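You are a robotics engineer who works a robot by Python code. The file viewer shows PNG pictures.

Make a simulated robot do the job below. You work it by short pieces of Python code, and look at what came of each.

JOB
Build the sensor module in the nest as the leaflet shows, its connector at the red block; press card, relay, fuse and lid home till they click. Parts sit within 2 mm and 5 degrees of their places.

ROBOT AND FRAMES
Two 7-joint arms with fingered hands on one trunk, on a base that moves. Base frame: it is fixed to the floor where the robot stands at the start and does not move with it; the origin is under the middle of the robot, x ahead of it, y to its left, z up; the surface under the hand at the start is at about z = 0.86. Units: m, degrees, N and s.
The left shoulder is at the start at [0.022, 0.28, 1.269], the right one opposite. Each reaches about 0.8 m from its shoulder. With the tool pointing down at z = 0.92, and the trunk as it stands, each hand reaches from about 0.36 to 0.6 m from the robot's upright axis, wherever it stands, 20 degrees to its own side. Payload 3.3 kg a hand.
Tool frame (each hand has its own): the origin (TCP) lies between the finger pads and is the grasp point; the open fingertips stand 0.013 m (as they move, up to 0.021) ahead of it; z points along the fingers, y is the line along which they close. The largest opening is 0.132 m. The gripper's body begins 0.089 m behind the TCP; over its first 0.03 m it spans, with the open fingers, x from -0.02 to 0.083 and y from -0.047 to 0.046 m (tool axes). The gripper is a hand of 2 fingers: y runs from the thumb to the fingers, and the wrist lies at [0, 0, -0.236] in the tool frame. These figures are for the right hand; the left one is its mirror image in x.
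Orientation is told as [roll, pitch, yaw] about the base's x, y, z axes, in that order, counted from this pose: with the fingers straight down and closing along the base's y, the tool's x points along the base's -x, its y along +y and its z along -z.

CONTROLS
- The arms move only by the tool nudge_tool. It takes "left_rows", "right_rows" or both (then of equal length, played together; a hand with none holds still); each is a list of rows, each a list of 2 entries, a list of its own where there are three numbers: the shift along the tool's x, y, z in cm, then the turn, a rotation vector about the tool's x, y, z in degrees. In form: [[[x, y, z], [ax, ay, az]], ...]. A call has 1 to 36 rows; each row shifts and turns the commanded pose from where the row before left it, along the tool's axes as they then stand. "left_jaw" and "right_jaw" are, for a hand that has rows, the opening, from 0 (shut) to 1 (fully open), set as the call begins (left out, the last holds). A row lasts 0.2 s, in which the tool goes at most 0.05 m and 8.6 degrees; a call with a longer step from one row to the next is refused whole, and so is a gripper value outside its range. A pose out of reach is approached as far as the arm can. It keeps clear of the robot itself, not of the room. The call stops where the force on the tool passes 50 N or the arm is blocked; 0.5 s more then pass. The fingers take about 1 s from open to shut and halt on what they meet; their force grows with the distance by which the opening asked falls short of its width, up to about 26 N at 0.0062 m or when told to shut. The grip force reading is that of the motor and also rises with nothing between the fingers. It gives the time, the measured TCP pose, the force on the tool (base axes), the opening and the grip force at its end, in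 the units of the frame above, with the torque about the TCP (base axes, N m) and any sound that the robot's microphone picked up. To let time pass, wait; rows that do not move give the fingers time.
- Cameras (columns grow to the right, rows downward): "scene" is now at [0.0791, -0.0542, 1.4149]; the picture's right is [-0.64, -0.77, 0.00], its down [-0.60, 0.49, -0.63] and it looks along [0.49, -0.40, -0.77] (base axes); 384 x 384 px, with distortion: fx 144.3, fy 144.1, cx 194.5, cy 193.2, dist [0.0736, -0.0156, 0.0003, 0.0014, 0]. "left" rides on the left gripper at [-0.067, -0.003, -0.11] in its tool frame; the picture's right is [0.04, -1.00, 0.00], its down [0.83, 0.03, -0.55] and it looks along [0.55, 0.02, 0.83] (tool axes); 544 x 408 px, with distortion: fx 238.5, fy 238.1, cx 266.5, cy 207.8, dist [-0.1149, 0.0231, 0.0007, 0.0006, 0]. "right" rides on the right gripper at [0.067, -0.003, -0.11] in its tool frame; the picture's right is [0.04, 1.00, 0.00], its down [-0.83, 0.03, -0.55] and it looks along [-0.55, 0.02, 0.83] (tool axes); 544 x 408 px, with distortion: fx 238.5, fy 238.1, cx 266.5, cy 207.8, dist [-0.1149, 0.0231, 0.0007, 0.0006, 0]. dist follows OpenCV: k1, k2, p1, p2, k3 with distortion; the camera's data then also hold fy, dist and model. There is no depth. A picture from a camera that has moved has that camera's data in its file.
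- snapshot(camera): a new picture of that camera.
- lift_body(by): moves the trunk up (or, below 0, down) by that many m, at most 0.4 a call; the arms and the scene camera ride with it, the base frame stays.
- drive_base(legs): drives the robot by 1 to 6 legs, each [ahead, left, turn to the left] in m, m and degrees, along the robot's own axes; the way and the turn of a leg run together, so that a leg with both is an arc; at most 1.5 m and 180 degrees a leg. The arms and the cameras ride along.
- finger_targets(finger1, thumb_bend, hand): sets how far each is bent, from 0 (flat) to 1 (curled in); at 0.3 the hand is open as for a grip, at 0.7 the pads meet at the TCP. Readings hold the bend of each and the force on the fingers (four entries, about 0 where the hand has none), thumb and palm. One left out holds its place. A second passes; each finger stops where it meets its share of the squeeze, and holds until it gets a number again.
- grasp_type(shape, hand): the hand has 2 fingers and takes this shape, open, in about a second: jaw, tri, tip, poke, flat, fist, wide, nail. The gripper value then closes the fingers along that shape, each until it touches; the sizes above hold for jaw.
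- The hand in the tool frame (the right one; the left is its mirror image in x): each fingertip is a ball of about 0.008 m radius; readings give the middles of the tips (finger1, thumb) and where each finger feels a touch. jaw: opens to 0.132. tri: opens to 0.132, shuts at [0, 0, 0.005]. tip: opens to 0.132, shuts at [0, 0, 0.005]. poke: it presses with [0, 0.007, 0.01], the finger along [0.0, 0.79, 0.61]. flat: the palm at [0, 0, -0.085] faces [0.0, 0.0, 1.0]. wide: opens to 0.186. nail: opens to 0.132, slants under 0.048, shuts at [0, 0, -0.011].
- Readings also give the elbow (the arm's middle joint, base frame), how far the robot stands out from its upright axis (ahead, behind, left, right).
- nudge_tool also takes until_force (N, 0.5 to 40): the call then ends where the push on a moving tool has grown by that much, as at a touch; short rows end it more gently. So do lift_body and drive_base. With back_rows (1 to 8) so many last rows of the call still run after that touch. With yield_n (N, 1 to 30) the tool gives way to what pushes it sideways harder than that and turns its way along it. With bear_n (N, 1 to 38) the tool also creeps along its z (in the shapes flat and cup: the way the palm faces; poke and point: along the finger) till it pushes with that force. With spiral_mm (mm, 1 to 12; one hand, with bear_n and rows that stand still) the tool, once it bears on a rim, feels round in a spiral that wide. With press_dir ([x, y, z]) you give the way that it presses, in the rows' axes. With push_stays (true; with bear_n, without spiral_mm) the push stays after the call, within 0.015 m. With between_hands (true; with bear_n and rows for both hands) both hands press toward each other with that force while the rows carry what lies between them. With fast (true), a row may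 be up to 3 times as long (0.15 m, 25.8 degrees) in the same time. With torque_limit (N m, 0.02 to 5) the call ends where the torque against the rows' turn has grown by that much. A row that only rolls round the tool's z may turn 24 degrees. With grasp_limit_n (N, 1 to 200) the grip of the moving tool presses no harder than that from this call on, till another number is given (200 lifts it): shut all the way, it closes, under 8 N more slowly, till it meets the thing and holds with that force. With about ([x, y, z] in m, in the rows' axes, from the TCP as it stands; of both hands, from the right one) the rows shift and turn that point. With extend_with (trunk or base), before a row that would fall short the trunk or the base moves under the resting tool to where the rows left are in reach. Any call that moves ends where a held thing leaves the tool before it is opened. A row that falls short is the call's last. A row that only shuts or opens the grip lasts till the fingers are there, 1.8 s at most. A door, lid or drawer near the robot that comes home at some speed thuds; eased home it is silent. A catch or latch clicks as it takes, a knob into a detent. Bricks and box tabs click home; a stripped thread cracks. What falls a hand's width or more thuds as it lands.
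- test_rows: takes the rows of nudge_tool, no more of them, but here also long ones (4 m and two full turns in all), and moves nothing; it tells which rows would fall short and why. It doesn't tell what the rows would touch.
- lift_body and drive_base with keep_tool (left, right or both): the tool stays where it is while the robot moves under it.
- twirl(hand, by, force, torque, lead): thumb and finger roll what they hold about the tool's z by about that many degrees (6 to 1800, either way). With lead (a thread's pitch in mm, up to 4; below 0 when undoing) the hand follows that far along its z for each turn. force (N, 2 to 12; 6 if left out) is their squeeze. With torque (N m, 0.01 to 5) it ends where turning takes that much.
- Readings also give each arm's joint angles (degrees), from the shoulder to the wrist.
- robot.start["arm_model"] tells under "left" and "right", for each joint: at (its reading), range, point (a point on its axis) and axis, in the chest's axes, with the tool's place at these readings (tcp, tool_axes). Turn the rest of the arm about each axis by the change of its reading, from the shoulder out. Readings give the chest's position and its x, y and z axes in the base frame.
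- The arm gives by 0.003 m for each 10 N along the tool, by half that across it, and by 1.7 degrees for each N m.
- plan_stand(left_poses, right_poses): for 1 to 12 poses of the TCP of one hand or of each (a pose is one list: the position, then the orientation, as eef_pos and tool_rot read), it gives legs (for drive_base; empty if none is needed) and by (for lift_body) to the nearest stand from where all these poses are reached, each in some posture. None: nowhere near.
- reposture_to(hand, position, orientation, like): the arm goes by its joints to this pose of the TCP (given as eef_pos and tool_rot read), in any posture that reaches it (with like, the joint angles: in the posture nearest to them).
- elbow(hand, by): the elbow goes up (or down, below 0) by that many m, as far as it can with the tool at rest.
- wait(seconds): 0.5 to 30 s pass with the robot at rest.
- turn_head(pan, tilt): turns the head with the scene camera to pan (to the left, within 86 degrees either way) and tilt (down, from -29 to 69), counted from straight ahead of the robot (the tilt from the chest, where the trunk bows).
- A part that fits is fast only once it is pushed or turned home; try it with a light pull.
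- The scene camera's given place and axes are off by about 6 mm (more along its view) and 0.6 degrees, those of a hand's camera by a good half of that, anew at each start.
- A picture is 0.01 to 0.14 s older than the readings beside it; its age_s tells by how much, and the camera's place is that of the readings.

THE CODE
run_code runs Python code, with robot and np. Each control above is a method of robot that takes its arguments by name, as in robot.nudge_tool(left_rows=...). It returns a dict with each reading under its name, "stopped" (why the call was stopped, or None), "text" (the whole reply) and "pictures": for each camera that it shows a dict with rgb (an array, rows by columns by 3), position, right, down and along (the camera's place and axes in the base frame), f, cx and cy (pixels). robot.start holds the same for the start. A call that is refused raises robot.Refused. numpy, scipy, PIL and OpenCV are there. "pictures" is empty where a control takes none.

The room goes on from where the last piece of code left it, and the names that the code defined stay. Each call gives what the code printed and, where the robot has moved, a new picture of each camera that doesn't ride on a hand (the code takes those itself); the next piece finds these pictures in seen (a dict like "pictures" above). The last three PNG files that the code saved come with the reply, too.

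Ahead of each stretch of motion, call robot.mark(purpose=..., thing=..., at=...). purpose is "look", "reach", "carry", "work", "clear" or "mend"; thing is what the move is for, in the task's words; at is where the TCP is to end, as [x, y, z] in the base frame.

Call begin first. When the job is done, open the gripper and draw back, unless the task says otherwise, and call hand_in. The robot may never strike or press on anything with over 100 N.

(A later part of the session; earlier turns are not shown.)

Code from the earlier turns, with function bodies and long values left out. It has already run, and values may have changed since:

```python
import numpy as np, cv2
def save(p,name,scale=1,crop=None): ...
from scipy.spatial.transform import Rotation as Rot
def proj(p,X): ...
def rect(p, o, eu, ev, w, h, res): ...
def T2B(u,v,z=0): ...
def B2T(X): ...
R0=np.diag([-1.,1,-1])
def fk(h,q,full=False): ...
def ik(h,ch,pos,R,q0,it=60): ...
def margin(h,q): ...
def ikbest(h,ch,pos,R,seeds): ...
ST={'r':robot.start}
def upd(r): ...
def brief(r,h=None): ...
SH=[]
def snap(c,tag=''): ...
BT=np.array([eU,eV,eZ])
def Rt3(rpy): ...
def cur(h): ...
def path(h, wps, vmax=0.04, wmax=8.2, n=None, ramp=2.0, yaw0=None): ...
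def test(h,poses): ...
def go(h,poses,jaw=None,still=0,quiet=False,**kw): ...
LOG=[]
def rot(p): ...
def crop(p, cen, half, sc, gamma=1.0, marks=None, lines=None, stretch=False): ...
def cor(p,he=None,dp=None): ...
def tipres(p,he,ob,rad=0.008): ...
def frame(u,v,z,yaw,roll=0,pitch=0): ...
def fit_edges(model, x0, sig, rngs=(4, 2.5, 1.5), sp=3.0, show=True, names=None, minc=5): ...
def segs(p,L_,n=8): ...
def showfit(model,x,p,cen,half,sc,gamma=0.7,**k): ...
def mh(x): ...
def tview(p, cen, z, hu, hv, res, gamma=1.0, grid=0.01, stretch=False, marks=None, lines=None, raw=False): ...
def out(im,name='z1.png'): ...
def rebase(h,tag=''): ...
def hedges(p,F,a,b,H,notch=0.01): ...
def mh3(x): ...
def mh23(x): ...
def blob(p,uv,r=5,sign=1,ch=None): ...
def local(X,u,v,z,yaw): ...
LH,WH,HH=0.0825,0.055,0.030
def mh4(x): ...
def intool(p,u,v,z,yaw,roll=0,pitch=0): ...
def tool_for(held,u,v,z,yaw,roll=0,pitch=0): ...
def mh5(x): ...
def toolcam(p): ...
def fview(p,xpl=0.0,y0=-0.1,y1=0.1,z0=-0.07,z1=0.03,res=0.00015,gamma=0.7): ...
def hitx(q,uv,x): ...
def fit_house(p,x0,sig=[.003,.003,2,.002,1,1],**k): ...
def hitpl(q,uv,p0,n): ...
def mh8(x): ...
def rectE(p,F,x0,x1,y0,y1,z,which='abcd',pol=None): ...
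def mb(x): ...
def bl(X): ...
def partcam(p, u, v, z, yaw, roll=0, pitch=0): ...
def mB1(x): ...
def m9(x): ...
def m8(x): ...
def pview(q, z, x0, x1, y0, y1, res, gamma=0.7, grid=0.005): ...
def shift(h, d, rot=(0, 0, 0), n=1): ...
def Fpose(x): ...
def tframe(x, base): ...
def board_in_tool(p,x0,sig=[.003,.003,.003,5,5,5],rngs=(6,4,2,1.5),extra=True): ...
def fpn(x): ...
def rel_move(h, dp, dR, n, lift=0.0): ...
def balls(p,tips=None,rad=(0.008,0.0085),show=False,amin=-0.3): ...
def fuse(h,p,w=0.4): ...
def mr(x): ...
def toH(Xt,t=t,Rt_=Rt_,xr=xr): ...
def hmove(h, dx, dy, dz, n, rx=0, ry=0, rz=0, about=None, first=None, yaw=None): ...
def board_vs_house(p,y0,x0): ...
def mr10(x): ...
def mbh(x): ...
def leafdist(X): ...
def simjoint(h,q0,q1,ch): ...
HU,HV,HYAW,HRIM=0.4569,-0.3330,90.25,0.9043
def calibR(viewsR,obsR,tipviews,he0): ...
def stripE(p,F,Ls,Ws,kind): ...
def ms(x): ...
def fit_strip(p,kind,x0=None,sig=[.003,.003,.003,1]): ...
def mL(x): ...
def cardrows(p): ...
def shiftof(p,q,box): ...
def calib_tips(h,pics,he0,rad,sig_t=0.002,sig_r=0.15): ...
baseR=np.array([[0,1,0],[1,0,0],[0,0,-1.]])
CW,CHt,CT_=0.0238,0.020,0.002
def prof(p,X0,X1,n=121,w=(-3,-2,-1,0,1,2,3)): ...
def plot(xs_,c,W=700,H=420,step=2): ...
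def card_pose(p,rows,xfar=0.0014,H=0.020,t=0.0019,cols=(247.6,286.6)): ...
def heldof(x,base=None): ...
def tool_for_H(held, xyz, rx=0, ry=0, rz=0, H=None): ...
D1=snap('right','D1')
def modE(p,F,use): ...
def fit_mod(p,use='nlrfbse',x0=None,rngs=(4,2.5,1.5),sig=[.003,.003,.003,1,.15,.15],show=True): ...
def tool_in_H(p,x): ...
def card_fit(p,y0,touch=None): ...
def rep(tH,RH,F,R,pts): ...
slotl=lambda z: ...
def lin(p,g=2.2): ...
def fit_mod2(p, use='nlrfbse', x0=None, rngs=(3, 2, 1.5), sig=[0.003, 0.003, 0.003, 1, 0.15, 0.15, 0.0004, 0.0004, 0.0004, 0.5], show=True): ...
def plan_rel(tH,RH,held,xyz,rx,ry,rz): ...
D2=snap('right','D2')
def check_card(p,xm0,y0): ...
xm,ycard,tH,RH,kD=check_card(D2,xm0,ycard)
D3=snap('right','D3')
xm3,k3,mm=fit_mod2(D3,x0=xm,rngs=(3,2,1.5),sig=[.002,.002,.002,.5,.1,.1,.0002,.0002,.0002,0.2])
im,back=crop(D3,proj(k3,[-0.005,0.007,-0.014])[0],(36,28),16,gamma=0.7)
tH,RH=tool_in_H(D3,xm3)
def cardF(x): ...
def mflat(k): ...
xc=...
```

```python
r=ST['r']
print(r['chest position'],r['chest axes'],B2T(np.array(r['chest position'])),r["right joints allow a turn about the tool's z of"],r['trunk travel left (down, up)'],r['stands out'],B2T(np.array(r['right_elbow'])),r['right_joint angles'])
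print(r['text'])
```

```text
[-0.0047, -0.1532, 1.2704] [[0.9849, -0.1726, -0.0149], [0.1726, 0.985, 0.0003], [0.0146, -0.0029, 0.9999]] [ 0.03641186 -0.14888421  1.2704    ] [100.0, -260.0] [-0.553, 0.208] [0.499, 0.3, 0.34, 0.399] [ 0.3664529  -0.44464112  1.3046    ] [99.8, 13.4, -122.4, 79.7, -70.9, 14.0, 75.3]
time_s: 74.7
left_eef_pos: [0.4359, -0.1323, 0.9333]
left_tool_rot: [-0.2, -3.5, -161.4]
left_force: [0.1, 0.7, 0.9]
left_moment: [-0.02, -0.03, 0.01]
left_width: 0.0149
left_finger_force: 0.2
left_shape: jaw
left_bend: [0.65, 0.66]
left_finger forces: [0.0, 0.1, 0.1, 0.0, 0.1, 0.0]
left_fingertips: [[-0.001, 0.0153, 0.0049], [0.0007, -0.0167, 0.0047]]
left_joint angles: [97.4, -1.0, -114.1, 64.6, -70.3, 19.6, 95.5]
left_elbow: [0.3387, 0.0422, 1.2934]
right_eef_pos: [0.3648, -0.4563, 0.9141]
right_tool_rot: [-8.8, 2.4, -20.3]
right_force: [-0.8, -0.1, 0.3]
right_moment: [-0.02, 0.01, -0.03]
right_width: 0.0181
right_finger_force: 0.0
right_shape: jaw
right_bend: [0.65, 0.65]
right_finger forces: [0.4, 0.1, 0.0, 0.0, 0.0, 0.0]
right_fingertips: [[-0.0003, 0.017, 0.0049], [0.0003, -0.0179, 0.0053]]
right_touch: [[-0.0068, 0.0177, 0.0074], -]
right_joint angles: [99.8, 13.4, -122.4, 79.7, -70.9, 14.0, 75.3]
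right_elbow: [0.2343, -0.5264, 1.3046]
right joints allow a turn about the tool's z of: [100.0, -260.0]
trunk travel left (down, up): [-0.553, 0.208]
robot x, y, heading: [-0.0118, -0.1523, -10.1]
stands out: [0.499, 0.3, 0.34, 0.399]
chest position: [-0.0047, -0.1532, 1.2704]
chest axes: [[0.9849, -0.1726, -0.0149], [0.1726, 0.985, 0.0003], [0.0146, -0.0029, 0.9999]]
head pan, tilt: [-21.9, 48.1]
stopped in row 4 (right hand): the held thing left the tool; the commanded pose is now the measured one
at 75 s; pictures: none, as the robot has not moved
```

```python
r=ST['r'];ch=(np.array(r['chest position']),np.array(r['chest axes']).T)
q=np.array(r['right_joint angles'],float)
def follow(h,ch,poses,q,every=3):
    for i,(p,R) in enumerate(poses):
        q,e,el=ik(h,ch,p,R,q)
        if i%every==0 or i==len(poses)-1:
            pos,Rt,pts,_=fk(h,q,True);W=lambda X:ch[0]+ch[1]@X
            print(i,'e%.4f'%e,q.round(0),'m%.0f'%margin(h,q).min(),'tcp',B2T(p).round(3),'elbow',B2T(el).round(2),'wrist',B2T(W(pts[5])).round(2))
    return q
P=path('right',[[0.448,-0.34,0.96,0,0,0],[0.45,-0.45,0.96,0,10,120],[0.455,-0.4935,0.93,0,70,180],[0.463,-0.4935,0.89,0,80,180]])
print(len(P));qq=follow('right',ch,P,q)
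print(ikbest('right',ch,P[-1][0],P[-1][1],[qq,[20,10,0,90,0,0,0],[0,10,0,90,0,0,90],[0,10,0,90,0,0,-90]]))
test('right',P)
```

```text
31
0 e0.0000 [ 101.   16. -121.   83.  -70.   13.   75.] m14 tcp [ 0.469 -0.342  0.923] elbow [ 0.37 -0.45  1.31] wrist [ 0.48 -0.31  1.16]
3 e0.0000 [ 107.   27. -119.  100.  -67.   11.   64.] m17 tcp [ 0.448 -0.345  0.96 ] elbow [ 0.35 -0.51  1.34] wrist [ 0.45 -0.34  1.2 ]
6 e0.0000 [ 110.   29. -123.  100.  -65.   13.   38.] m19 tcp [ 0.448 -0.365  0.96 ] elbow [ 0.35 -0.52  1.34] wrist [ 0.45 -0.36  1.2 ]
9 e0.0000 [ 112.   30. -128.  100.  -64.   14.   13.] m19 tcp [ 0.449 -0.39   0.96 ] elbow [ 0.34 -0.52  1.35] wrist [ 0.45 -0.38  1.2 ]
12 e0.0000 [ 115.   30. -132.  102.  -62.   13.  -12.] m15 tcp [ 0.449 -0.415  0.96 ] elbow [ 0.34 -0.53  1.36] wrist [ 0.45 -0.39  1.2 ]
15 e0.0000 [ 118.   31. -137.  106.  -60.    9.  -34.] m10 tcp [ 0.45  -0.439  0.96 ] elbow [ 0.33 -0.53  1.37] wrist [ 0.44 -0.41  1.19]
18 e0.0000 [ 121.   33. -141.  114.  -58.   -1.  -53.] m6 tcp [ 0.45  -0.459  0.96 ] elbow [ 0.32 -0.54  1.38] wrist [ 0.41 -0.42  1.19]
21 e0.0000 [ 120.   34. -145.  127.  -58.  -24.  -63.] m2 tcp [ 0.451 -0.473  0.956] elbow [ 0.32 -0.55  1.37] wrist [ 0.36 -0.42  1.17]
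24 e0.0001 [ 109.   47. -144.  136.  -56.  -61.  -83.] m3 tcp [ 0.452 -0.485  0.949] elbow [ 0.31 -0.6   1.32] wrist [ 0.29 -0.45  1.12]
27 e0.0642 [  96.   70. -145.  132.   15.  -62. -170.] m2 tcp [ 0.454 -0.493  0.935] elbow [ 0.22 -0.68  1.26] wrist [ 0.29 -0.48  1.1 ]
30 e0.0955 [  44.   44. -145.   65.   82.  -33. -170.] m2 tcp [ 0.463 -0.494  0.89 ] elbow [ 0.23 -0.6   1.1 ] wrist [ 0.29 -0.56  0.88]
(np.float64(37.007216727594525), array([-28.84509604,  15.18039204,   2.26581762, 106.99278327,   8.13436251,   0.37681792, 106.3480084 ]), array([-0.16177296, -0.48641116,  1.01346163]))
31 right hand would fall short: row 26, 27, 28, 29, 30, 31 (row 26: the arm can't take that pose from this posture; short by 0.002 m and 3.0 degrees; another posture of the arm reaches the last pose; with extend_with the robot looks for a place from which the rows are in reach)
right fingertips at the last pose, as now bent (base frame): [[0.314, -0.617, 0.889], [0.323, -0.584, 0.889]]
at 75 s; pictures: scene
```

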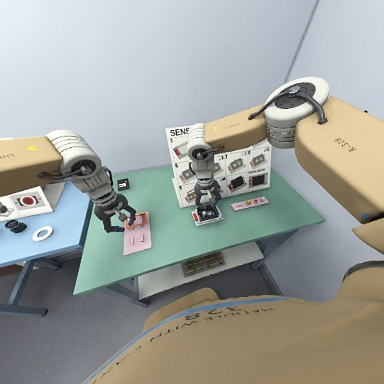

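```python
xm=xm3
def toolH(xyz,rx=0,ry=0,rz=0,x=None,base=None):
    # table-frame pose for a TCP given in the housing's frame (mm)
    x=xm if x is None else x
    Rh=BT.T@Rot.from_euler('xyz',[0,0,x[3]],degrees=True).as_matrix()
    R=Rh@Rot.from_euler('xyz',[rx,ry,rz],degrees=True).as_matrix()@(baseR if base is None else base).T
    t=T2B(*x[:3])+Rh@np.array(xyz)/1000
    return np.r_[B2T(t),Rot.from_matrix(BT@R@R0.T).as_euler('xyz',degrees=True)]
w1=toolH([-8,-9,22],0,-5,-1);w2=toolH([-6,13,33],0,0,3.5);print(w1,w2,cur('right'))
robot.mark(purpose='mend',thing='card',at=T2B(*w2[:3]).tolist())
r=go('right',path('right',[w1,w2],vmax=0.015,n=5,ramp=1.5))
r=upd(robot.grasp_type(shape='nail',hand='right'));brief(r,'right');print(r['right_fingertips'],r['right_bend'])
E0=snap('right','E0')
r=go('right',[],jaw=0.034/0.132,still=1);print(r['right_fingertips'],r['right_bend'])
E1=snap('right','E1')
save(rot(E0),'z1.png',2);save(rot(E1),'z2.png',2)
```

```text
[ 0.46578309 -0.34166826  0.92516378  5.          0.         -0.79368917] [ 0.44377603 -0.33974749  0.93616378  0.          0.          3.70631083] [ 0.4732312  -0.34210791  0.91422908 -8.80711169  2.38856082 -4.83488095]
t=76.0 stop=None
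 right T[ 0.4435 -0.3414  0.9371] rpy[ 0.1 -0.1  3.6] F[-0.6  0.3  0.3] M[-0.06 -0.03  0.  ] w=0.0182 g=0.1 q=[ 104.   27. -117.  101.  -67.    7.   75.]
  right joints allow a turn about the tool's z of: [100.0, -250.0]
  cmd [ 0.4438 -0.3397  0.9362  0.      0.      3.7063]
t=76.9 stop=None
 right T[ 0.4435 -0.3415  0.9369] rpy[0.2 0.  3.6] F[-0.5 -0.4  1.1] M[ 0.02 -0.05  0.04] w=0.1223 g=0.1 q=[ 104.   27. -118.  101.  -67.    7.   74.]
[[0.0, 0.0694, 0.007], [0.0005, -0.0713, 0.0064]] [0.33, 0.33]
t=79.3 stop=None
 right T[ 0.4435 -0.3415  0.9369] rpy[0.2 0.  3.6] F[0.1 0.1 0.4] M[-0.02 -0.04  0.  ] w=0.0352 g=0.0 q=[ 104.   27. -118.  101.  -67.    7.   74.]
  left_mean force: [0.01, 0.01, -0.05]
  right_mean force: [0.04, 0.13, 0.12]
  right joints allow a turn about the tool's z of: [100.0, -250.0]
  cmd [ 0.4438 -0.3397  0.9362  0.      0.      3.7063]
[[0.0001, 0.025, -0.0122], [-0.0001, -0.0258, -0.0114]] [0.64, 0.49]
at 79 s; pictures: scene, z1.png, z2.png
```

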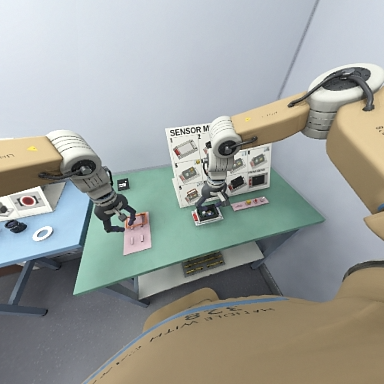

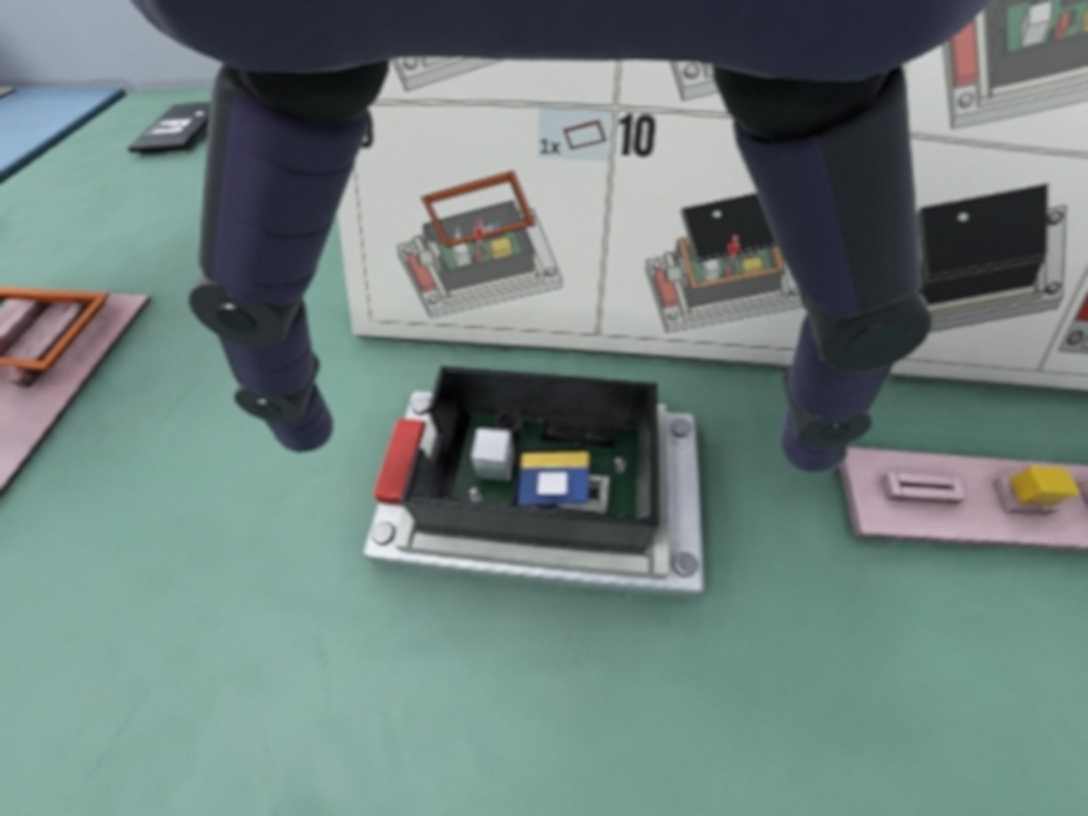

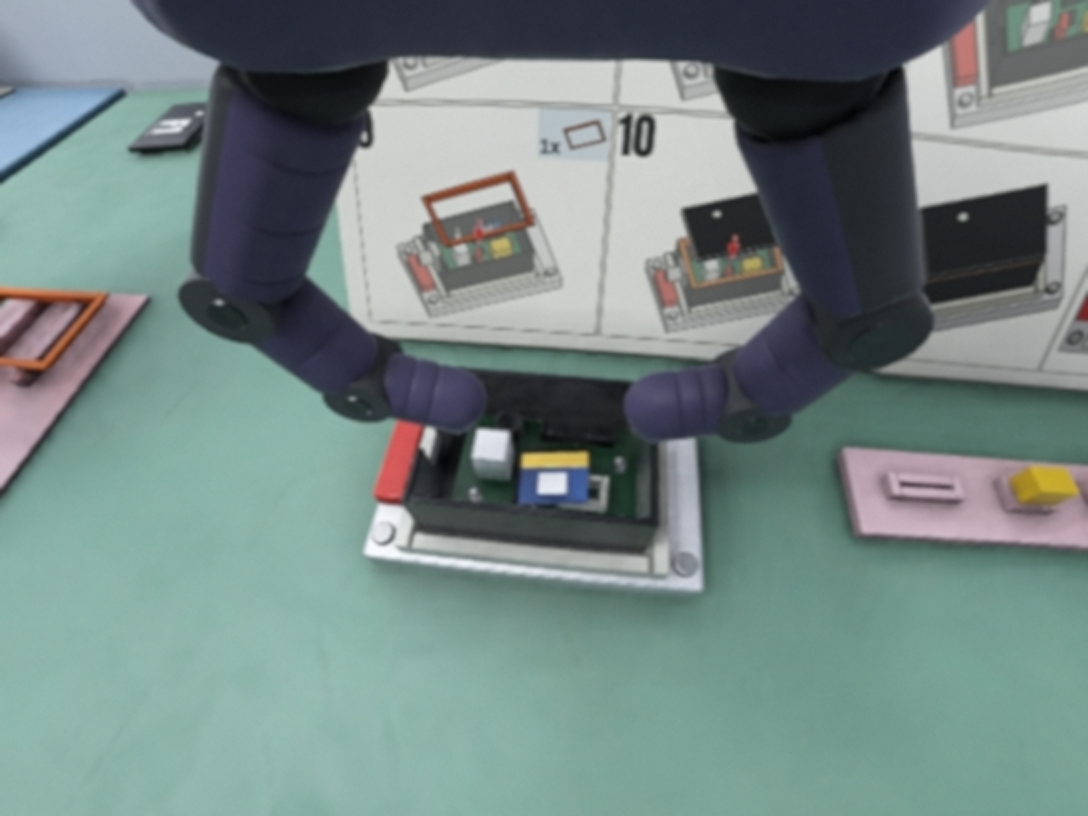

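```python
out(crop(E1,proj(toolcam(E1),[0,0,-0.012])[0],(150,50),4.5,gamma=0.55)[0],'z1.png')
xE,kE,mE=fit_mod2(E0,use='nlrfbe',x0=xm,rngs=(3,2,1.5),sig=[.002,.002,.002,.5,.1,.1,.0001,.0001,.0001,0.1])
out(crop(E0,proj(cor(E0),T2B(HU,HV,0.895))[0],(90,62),7.5,gamma=0.6,lines=segs(E0,[(e[1],e[2]) for e in mE(xE)]))[0],'z2.png')
print(kE['position']*1000)
```

```text
fit u=0.4568(0.0002) v=-0.3334(0.0001) z=0.9033(0.0003) yaw=90.0676(0.2403) roll=-1.1234(0.4372) pitch=-0.0433(0.1866) bx=0.0001(0.0001) by=0.0007(0.0002) bz=0.0011(0.0002) byaw=-0.4018(0.1922) medres 0.14 n=91
[-13.91236895  77.63760599 144.68201465]
at 79 s; pictures: z1.png, z2.png
```

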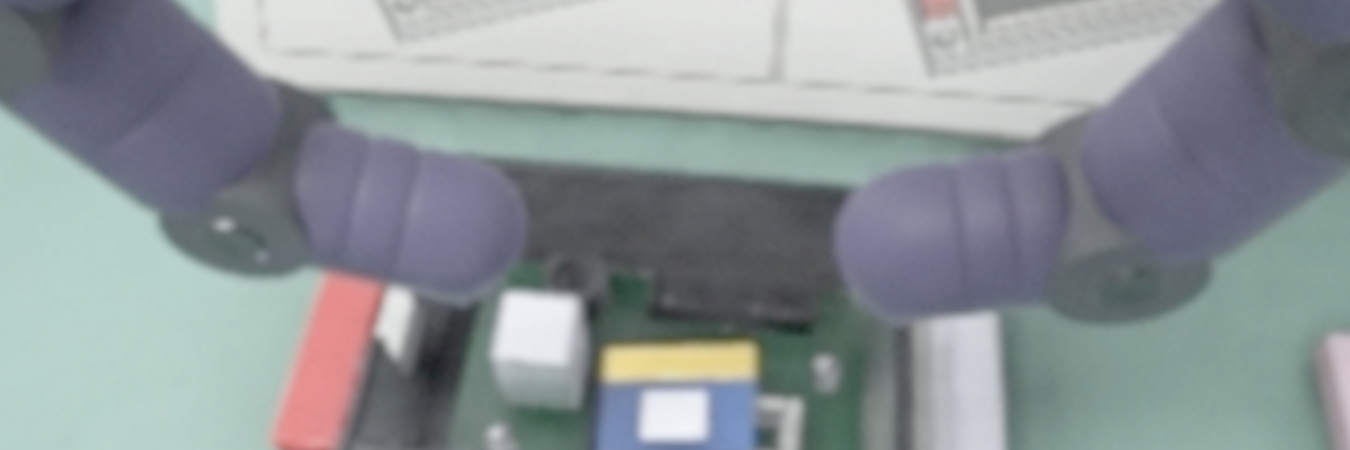

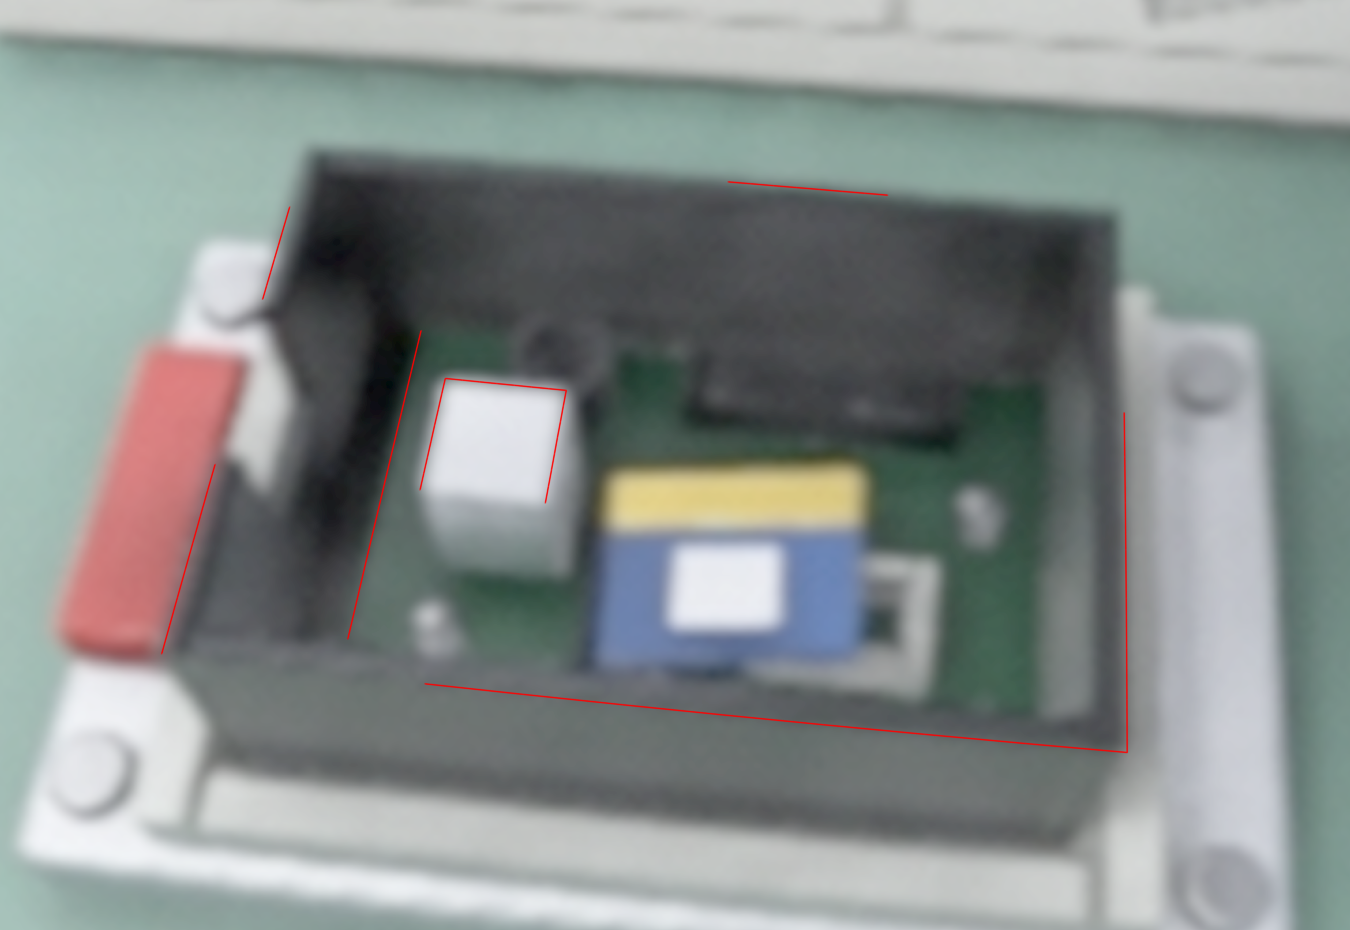

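```python
def mflat2(x):
    F,_=cardF(x);E=[]
    for k in (k3,kE):
        bl=x[6]*np.linalg.norm(k['position']-x[:3])/0.14
        a=0.012+bl;b=0.010+bl;c=x[7]+bl*1.5;y0=x[8]-bl*1.5;y1=x[9]+bl*1.5;h=x[10]
        E+=[(k,F([a,-b,0]),F([-a,-b,0])),(k,F([a,-b,0]),F([a,-0.004,0])),(k,F([-a,-b,0]),F([-a,-0.004,0])),(k,F([-a,-0.003,0]),F([-a,b,0])),
            (k,F([c,y0,h]),F([-c,y0,h])),(k,F([c,y0,h]),F([c,y1,h])),(k,F([-c,y0,h]),F([-c,y1,h])),(k,F([c,y1,h]),F([-c,y1,h])),(k,F([a,-0.004,0]),F([-a,-0.004,0]))]
        if k is k3:E+=[(k,F([a,b,0]),F([-a+0.004,b,0])),(k,F([a,-0.003,0]),F([a,b,0]))]
    return E
xc2=fit_edges(mflat2,[-0.0057,0.0080,-0.012,2,8,3.5,0.0001,0.005,-0.001,0.007,0.002],[.003,.003,.004,10,10,5,0.0002,0.0005,0.001,0.001,0.0007],names='x y z rx ry rz bloom c y0 y1 h'.split(),minc=3,sp=1.5)
ims=[crop(p,proj(k,xc2[:3])[0],(30,24),11,gamma=0.7,lines=segs(k,[(e[1],e[2]) for e in mflat2(xc2) if e[0] is k]))[0] for p,k in ((D3,k3),(E0,kE))]
out(np.hstack(ims),'z1.png')
F,Rcard=cardF(xc2)
for n_,X in dict(goldP=[.012,-.01,0],goldM=[-.012,-.01,0],topP=[.012,.01,0],topM=[-.012,.01,0]).items(): print(n_,(F(X)*1000).round(1))
# side views of the hand in the plane x_tool=0
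def handview(p,x=0,res=0.00015):
    tc=toolcam(p);im=rect(tc,[x,0.075,-0.06],[0,-1,0],[0,0,1],0.15,0.085,res).copy();im=(255*(im/255.)**0.55).astype(np.uint8)
    for y in np.arange(-70,71,10):
        cv2.putText(im,'%d'%y,(int((0.075-y/1000)/res)-8,12),0,0.4,(255,0,0),1)
        for z in np.arange(-50,21,10): cv2.drawMarker(im,(int((0.075-y/1000)/res),int((z/1000+0.06)/res)),(255,0,0),cv2.MARKER_CROSS,5,1)
    for z in np.arange(-50,21,10): cv2.putText(im,'%d'%z,(2,int((z/1000+0.06)/res)+4),0,0.4,(255,0,0),1)
    return im
out(handview(E1,0.009),'z2.png');out(handview(D1,0.009),'z3.png');print(D1['tips'],E1['tips'])
```

```text
fit x=-0.0060(0.0001) y=0.0079(0.0001) z=-0.0132(0.0004) rx=5.0901(1.1285) ry=7.5097(1.0463) rz=3.2503(0.3500) bloom=0.0002(0.0001) c=0.0048(0.0001) y0=-0.0007(0.0003) y1=0.0071(0.0002) h=0.0014(0.0006) medres 0.13 n=255
goldP [  6.4  -1.4 -15.6]
goldM [-17.4  -2.8 -12.5]
topP [  5.5  18.5 -13.8]
topM [-18.3  17.1 -10.7]
[[ 0.      0.0184  0.0051]
 [ 0.001  -0.0187  0.0054]] [[ 0.0001  0.025  -0.0122]
 [-0.0001 -0.0258 -0.0114]]
at 79 s; pictures: z1.png, z2.png, z3.png
```

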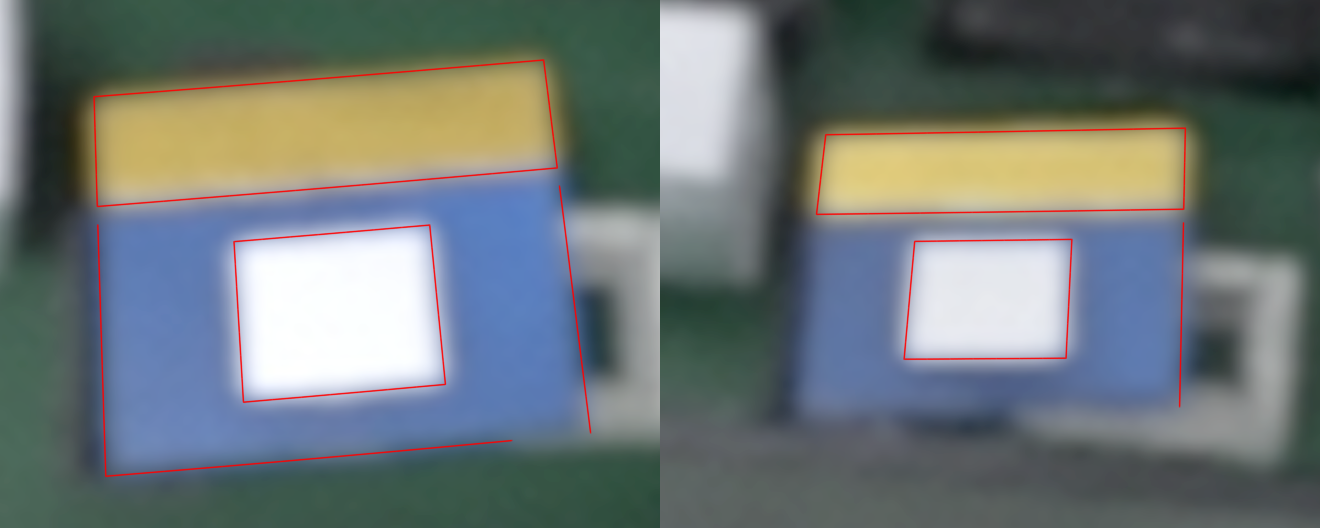

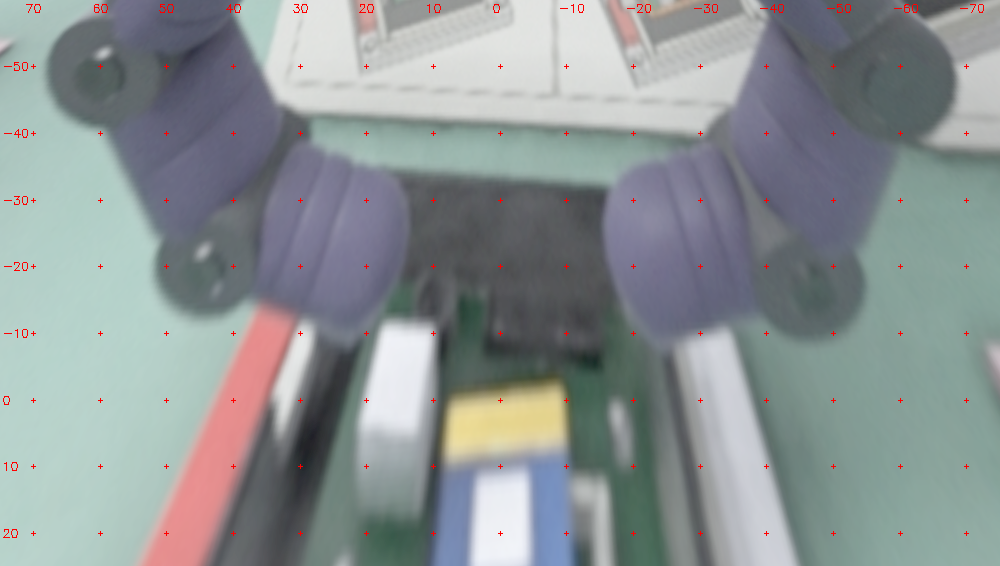

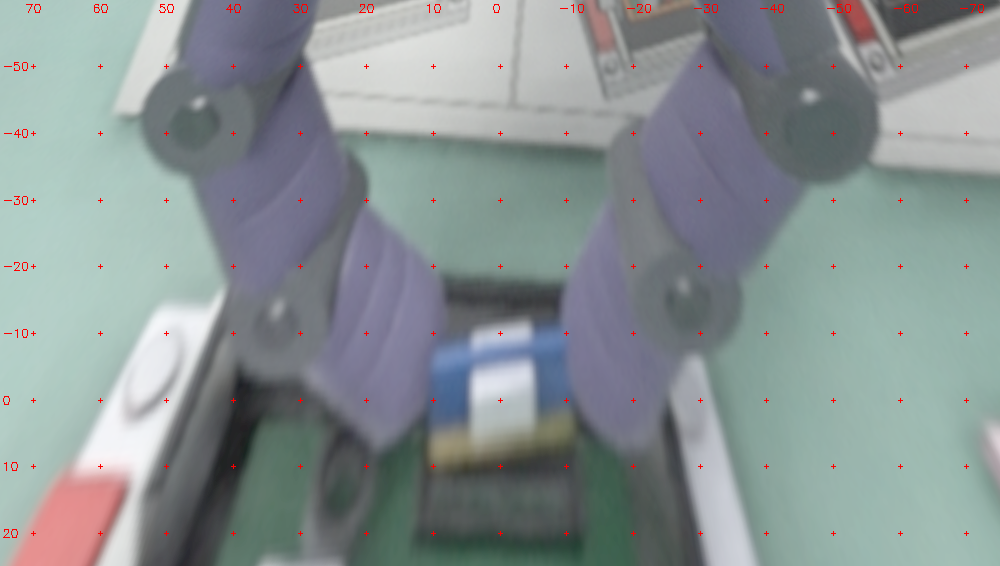

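```python
for i,(h,p,R,r) in enumerate(LOG):
    t=r.get(h+'_touch')
    if t is not None:
        tips=np.array(r[h+'_fingertips'])*1000
        s=''
        for j in (0,1):
            if isinstance(t[j],(list,tuple)) and len(t[j])==3:
                d=np.array(t[j])*1000-tips[j];s+=' | %s tip%s d%s r%.1f'%('FT'[j],tips[j].round(1),d.round(1),np.linalg.norm(d))
        print(i,h[0],'t%.0f'%r['time_s'],'w%.1f'%(r[h+'_width']*1000),r[h+'_finger forces'][:1],r[h+'_finger forces'][4:5],'F',np.round(r[h+'_force'],1),s)
```

```text
4 l t24 w46.8 [15.4] [15.3] F [ 0.2  0.5 -0.4]  | F tip[-0.4 17.9  4.8] d[ 0.2 -5.9  0.1] r5.9 | T tip[  0.2 -47.8   4.1] d[0.3 4.8 1.1] r4.9
5 l t26 w47.2 [15.8] [15.9] F [1.  1.3 2.1]  | F tip[-0.4 17.9  4.8] d[ 0.2 -6.3  0.6] r6.3 | T tip[ -0.2 -48.3   4.9] d[-0.3  4.9  0.3] r4.9
10 l t36 w13.0 [10.0] [9.7] F [-0.6 -1.3  1.5]  | F tip[-0.6 15.9  5.5] d[-4.2 -0.7  8.5] r9.5 | T tip[  0.1 -13.3   3.3] d[0.  6.1 1.4] r6.3
13 l t40 w11.3 [4.6] [4.7] F [ 0.3 -0.1 -0.1]  | F tip[-0.1 12.   4.3] d[ 0.2 -5.6 -0.3] r5.6 | T tip[  0.2 -12.1   4.5] d[ 0.5  6.  -0.7] r6.1
14 l t42 w11.3 [4.6] [4.7] F [0.  1.2 0.5]  | F tip[-0.1 12.   4.3] d[-0.3 -6.1 -0.2] r6.1 | T tip[  0.2 -12.1   4.5] d[-0.7  6.2  0.1] r6.2
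15 l t45 w11.3 [4.8] [4.7] F [-0.9  0.9 -0.2]  | F tip[-0.1 12.   4.3] d[-0.7 -6.5  0.1] r6.5 | T tip[  0.2 -12.1   4.5] d[ 0.3  6.3 -1.1] r6.4
16 l t47 w11.2 [4.7] [4.5] F [ 0.8  0.1 -0.4]  | F tip[-0.1 12.   4.3] d[ 0.2 -6.6 -1.2] r6.7 | T tip[  0.2 -12.1   4.5] d[-0.2  5.8 -0.3] r5.8
17 l t48 w9.8 [4.3] [6.5] F [ 0.3 -0.1  1.1]  | F tip[ 0.  11.9  5.1] d[-0.1 -4.8  0.2] r4.8 | T tip[  0.2 -12.1   4.5] d[ 1.   2.9 -1.6] r3.5
19 r t60 w46.7 [0.0] [11.4] F [-1.9 -3.6 11.2]  | T tip[  0.3 -36.9   5.4] d[ 0.8 -4.1  8.8] r9.7
23 r t65 w21.4 [2.5] [2.5] F [ 0.6  0.5 -0.2]  | F tip[ 0.2 18.1  5.2] d[ 2.  -6.7 -1.2] r7.1 | T tip[ -0.2 -19.1   4. ] d[2.3 7.  0.8] r7.4
26 r t68 w21.4 [3.6] [3.9] F [ 0.4 -0.9  0. ]  | F tip[ 0.  18.4  5.1] d[ 1.1 -5.8  0.1] r5.9 | T tip[  1.  -18.7   5.4] d[-0.2  6.4 -0.8] r6.5
27 r t69 w20.5 [2.6] [2.8] F [ 0.3 -0.2 -0.4]  | F tip[ 0.  18.4  5.1] d[ 1.8 -7.  -0.1] r7.2 | T tip[  1.  -18.7   5.4] d[0.1 6.4 0.1] r6.4
28 r t74 w20.5 [2.1] [2.3] F [ 0.  -0.1 -0.6]  | F tip[ 0.  18.4  5.1] d[ 2.5 -5.4  0. ] r6.0 | T tip[  1.  -18.7   5.4] d[-0.4  6.7  0. ] r6.7
29 r t75 w18.1 [0.4] [0.0] F [-0.8 -0.1  0.3]  | F tip[-0.3 17.   4.9] d[-6.5  0.7  2.5] r7.0
at 79 s; pictures: none, as the robot has not moved
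```

```python
fuse('right',E1)
r=upd(robot.grasp_type(shape='jaw',hand='right'))
wA=toolH([-3.0,14.9,27],0,4,3.25);wB=toolH([-3.9,14.9,9.5],0,4,3.25);print(wA,wB)
robot.mark(purpose='mend',thing='card',at=T2B(*wB[:3]).tolist())
r=go('right',path('right',[wA],n=8,ramp=1.5),jaw=0.0117/0.132,still=3)
print(r['right_fingertips'])
if r['right_width']<0.016:
    r=go('right',path('right',[wB],n=5,ramp=1.5),until_force=2.5,still=1);print(r['right_fingertips'],r['right_finger forces'])
E2=snap('right','E2')
out(crop(E2,proj(cor(E2),T2B(HU,HV,0.895))[0],(90,62),7.5,gamma=0.6)[0],'z2.png')
```

```text
act [0.4433, -0.3403, 0.9369, 0.1004, -0.0331, 3.6628] diff [-0.5, -0.6, 0.7, 0.1, -0.0, -0.0]
[ 0.44186524 -0.33675436  0.93016378 -4.          0.          3.45631083] [ 0.44186848 -0.33765435  0.91266378 -4.          0.          3.45631083]
t=83.0 stop=None
 right T[ 0.4412 -0.3362  0.9299] rpy[-3.9  0.3  3.5] F[-0.7 -0.2 -1. ] M[ 0.01 -0.01  0.  ] w=0.0120 g=0.0 q=[ 103.   22. -118.   99.  -69.    7.   77.]
  left_mean force: [0.17, 0.06, -0.4]
  right_mean force: [0.07, -0.01, -0.28]
  right joints allow a turn about the tool's z of: [100.0, -260.0]
  cmd [ 0.4419 -0.3368  0.9302 -4.      0.      3.4563]
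[[0.0003, 0.008, 0.0032], [0.0003, -0.0142, 0.003]]
t=84.4 stop=None
 right T[ 0.4434 -0.3396  0.9119] rpy[-3.9  0.3  3.5] F[-0.7 -0.8  0.9] M[-0.01  0.01  0.02] w=0.0135 g=0.1 q=[ 100.   22. -119.   97.  -68.    5.   76.]
  right joints allow a turn about the tool's z of: [100.0, -260.0]
  cmd [ 0.4419 -0.3377  0.9127 -4.      0.      3.4563]
[[-0.0005, 0.0142, 0.0049], [-0.0001, -0.0149, 0.0044]] [0.0, 0.1, 0.0, 0.0, 0.0, 0.0]
at 84 s; pictures: scene, z2.png
```

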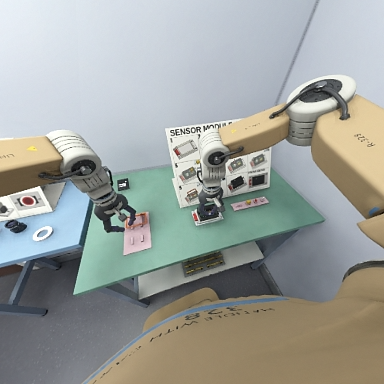

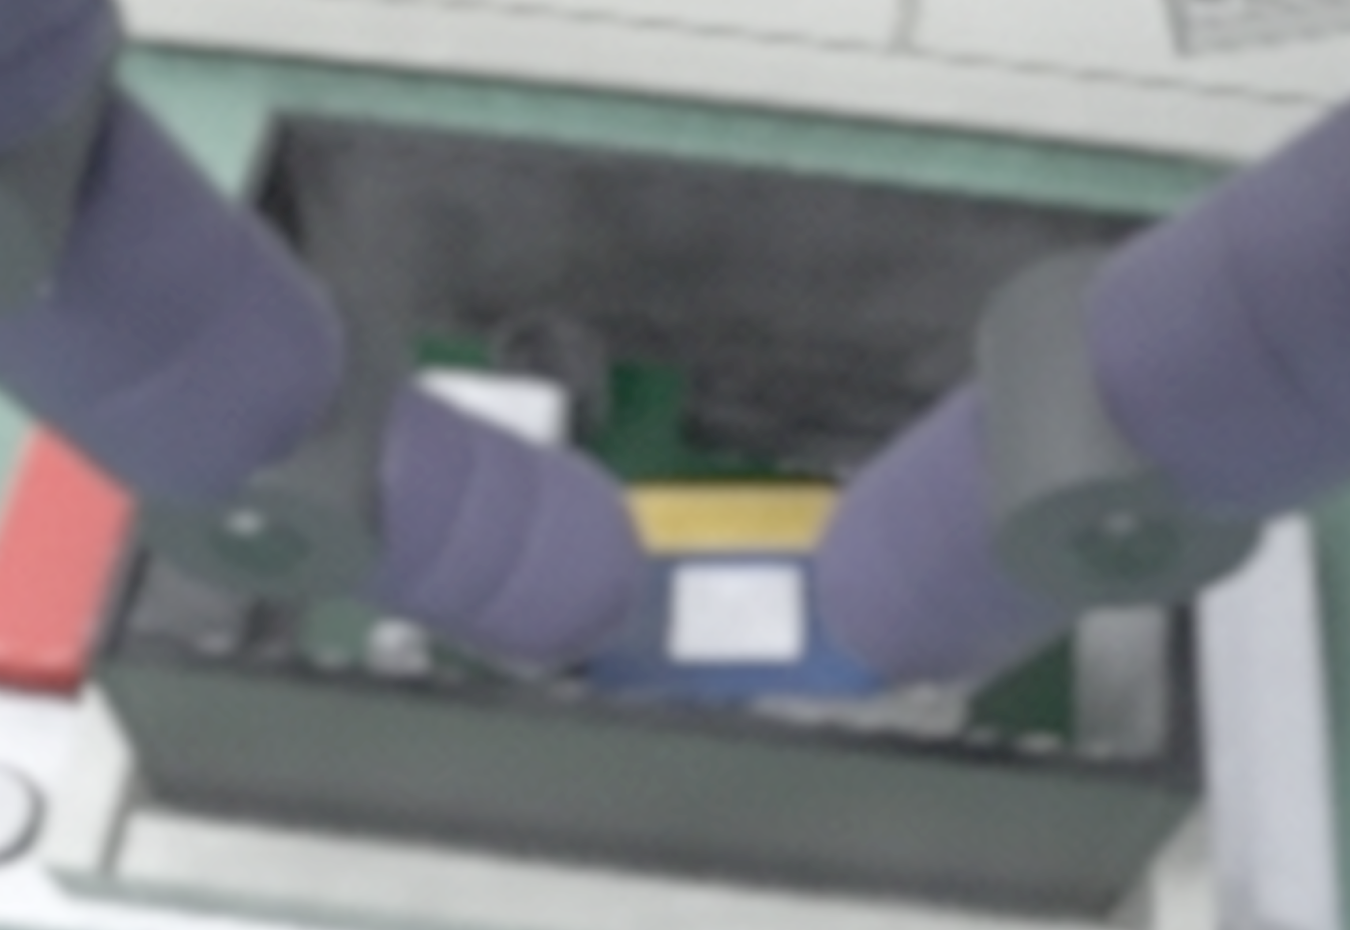

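```python
def cardE(p,F,Fc,xc,which='gsc'):
    P=lambda X:F(Fc(X));bl=xc[6];a=0.012+bl;b=0.010+bl;c=xc[7]+bl*1.5;y0=xc[8]-bl*1.5;y1=xc[9]+bl*1.5;h=xc[10];E=[]
    if 'g' in which:E+=[(p,P([0.008,-b,0]),P([-0.008,-b,0]))]
    if 's' in which:E+=[(p,P([0.006,-0.004,0]),P([-0.006,-0.004,0]))]
    if 'c' in which:E+=[(p,P([c,y0,h]),P([-c,y0,h])),(p,P([c,y0,h]),P([c,y1,h])),(p,P([-c,y0,h]),P([-c,y1,h])),(p,P([c,y1,h]),P([-c,y1,h]))]
    return E
Fc,_=cardF(xc2)
def mE2(p):
    def m(x):
        F=frame(*x[:6]);a,b=LH/2,WH/2
        return cardE(p,F,Fc,xc2)+[(p,F([a-.002,-b,0]),F([-0.03,-b,0])),(p,F([a,b,0]),F([-a,b,0])),(p,F([-a,b,0]),F([-a,0.012,0])),(p,F([a,b,0]),F([a,0.014,0])),(p,F([a,-b,0]),F([a,-0.02,0]))]
    return m
x2=fit_edges(mE2(E2),xm[:6],[.002,.002,.002,.5,.3,.3],rngs=(3,2,1.5),names='u v z yaw roll pitch'.split(),minc=1.5)
out(crop(E2,proj(cor(E2),T2B(HU,HV,0.895))[0],(90,62),7.5,gamma=0.6,lines=segs(E2,[(e[1],e[2]) for e in mE2(E2)(x2)]))[0],'z2.png')
bb_,im=balls(E2,show=True);out(im,'z1.png')
tH,RH=tool_in_H(E2,x2);print('tcp',(tH*1000).round(1),RH.round(3))
for j in (0,1):
    c=tH+RH@np.array([0,bb_[j,0],bb_[j,1]]);print('ball',(c*1000).round(1),'in card',(Rcard.T@(c-xc2[:3])*1000).round(1))
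```

```text
fit u=0.4568(0.0001) v=-0.3335(0.0001) z=0.9030(0.0002) yaw=90.2848(0.2658) roll=-1.0245(0.1806) pitch=-0.0465(0.4043) medres 0.12 n=119
E2 balls y,z,r [[14.9, 4.7, 8.6], [-14.1, 4.5, 8.5]] read [[14.2, 4.9], [-14.9, 4.4]]
tcp [-4.3 15.4  9.2] [[-0.056  0.996 -0.07 ]
 [ 0.998  0.057  0.017]
 [ 0.021 -0.069 -0.997]]
ball [10.2 16.3  3.5] in card [14.3  9.2 17.9]
ball [-18.6  14.7   5.7] in card [-14.6   9.   16.4]
at 84 s; pictures: z2.png, z1.png
```

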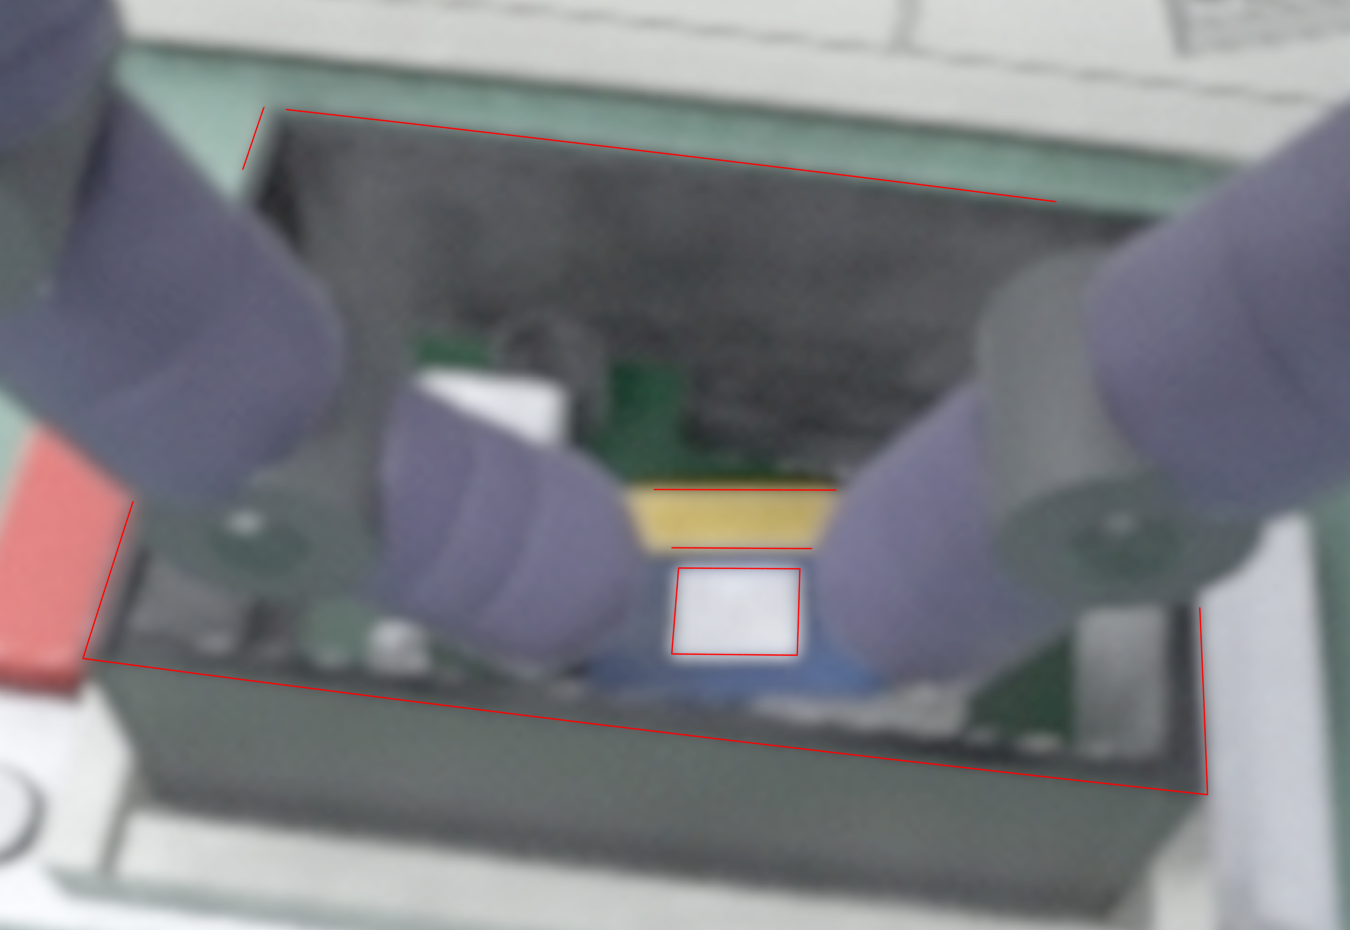

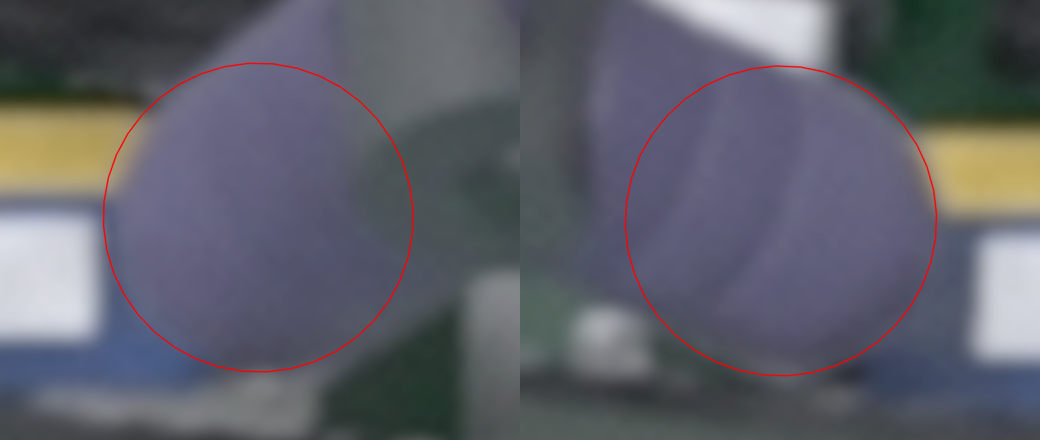

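```python
P=hmove('right',0.0002,-0.0007,-0.0075,4,first=2)
robot.mark(purpose='mend',thing='card',at=(P[-1][0]-np.array([0,0,0.003])).tolist())
r=go('right',P)
print(r['right_finger forces'],r.get('right_touch'))
r=go('right',[],still=7,bear_n=4)
print(r['right_fingertips'],r['right_finger forces'],r.get('right_touch'))
E3=snap('right','E3')
out(crop(E3,proj(cor(E3),T2B(HU,HV,0.895))[0],(90,62),7.5,gamma=0.6)[0],'z2.png')
```

```text
t=85.5 stop=None
 right T[ 0.4415 -0.3376  0.9043] rpy[-3.9  0.3  3.5] F[ 0.3 -0.1 -0.2] M[ 0.01 -0.02  0.  ] w=0.0135 g=0.0 q=[  99.   21. -119.   96.  -67.    4.   76.]
  right joints allow a turn about the tool's z of: [100.0, -250.0]
  cmd [ 0.4426 -0.3375  0.9052 -4.      0.      3.4563]
[0.0, 0.0, 0.0, 0.0, 0.1, 0.0] None
t=87.3 stop=None
 right T[ 0.442  -0.3371  0.9025] rpy[-3.9  0.1  3.5] F[0.3 0.2 6. ] M[-0.03  0.01 -0.01] w=0.0100 g=0.0 q=[  99.   21. -119.   96.  -67.    4.   76.]
  left_mean force: [0.09, -0.21, -0.05]
  right_mean force: [-0.2, -0.08, 3.33]
  right_touch: [[-0.0011, 0.0104, 0.0129], [0.0001, -0.0139, 0.0129]]
  right joints allow a turn about the tool's z of: [100.0, -250.0]
  cmd [ 0.442  -0.3371  0.9025 -3.9     0.1     3.5   ]
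[[-0.0001, 0.0135, 0.0047], [-0.0004, -0.0147, 0.0044]] [3.0, 0.0, 0.0, 0.0, 3.1, 0.0] [[-0.0011, 0.0104, 0.0129], [0.0001, -0.0139, 0.0129]]
at 87 s; pictures: scene, z2.png
```

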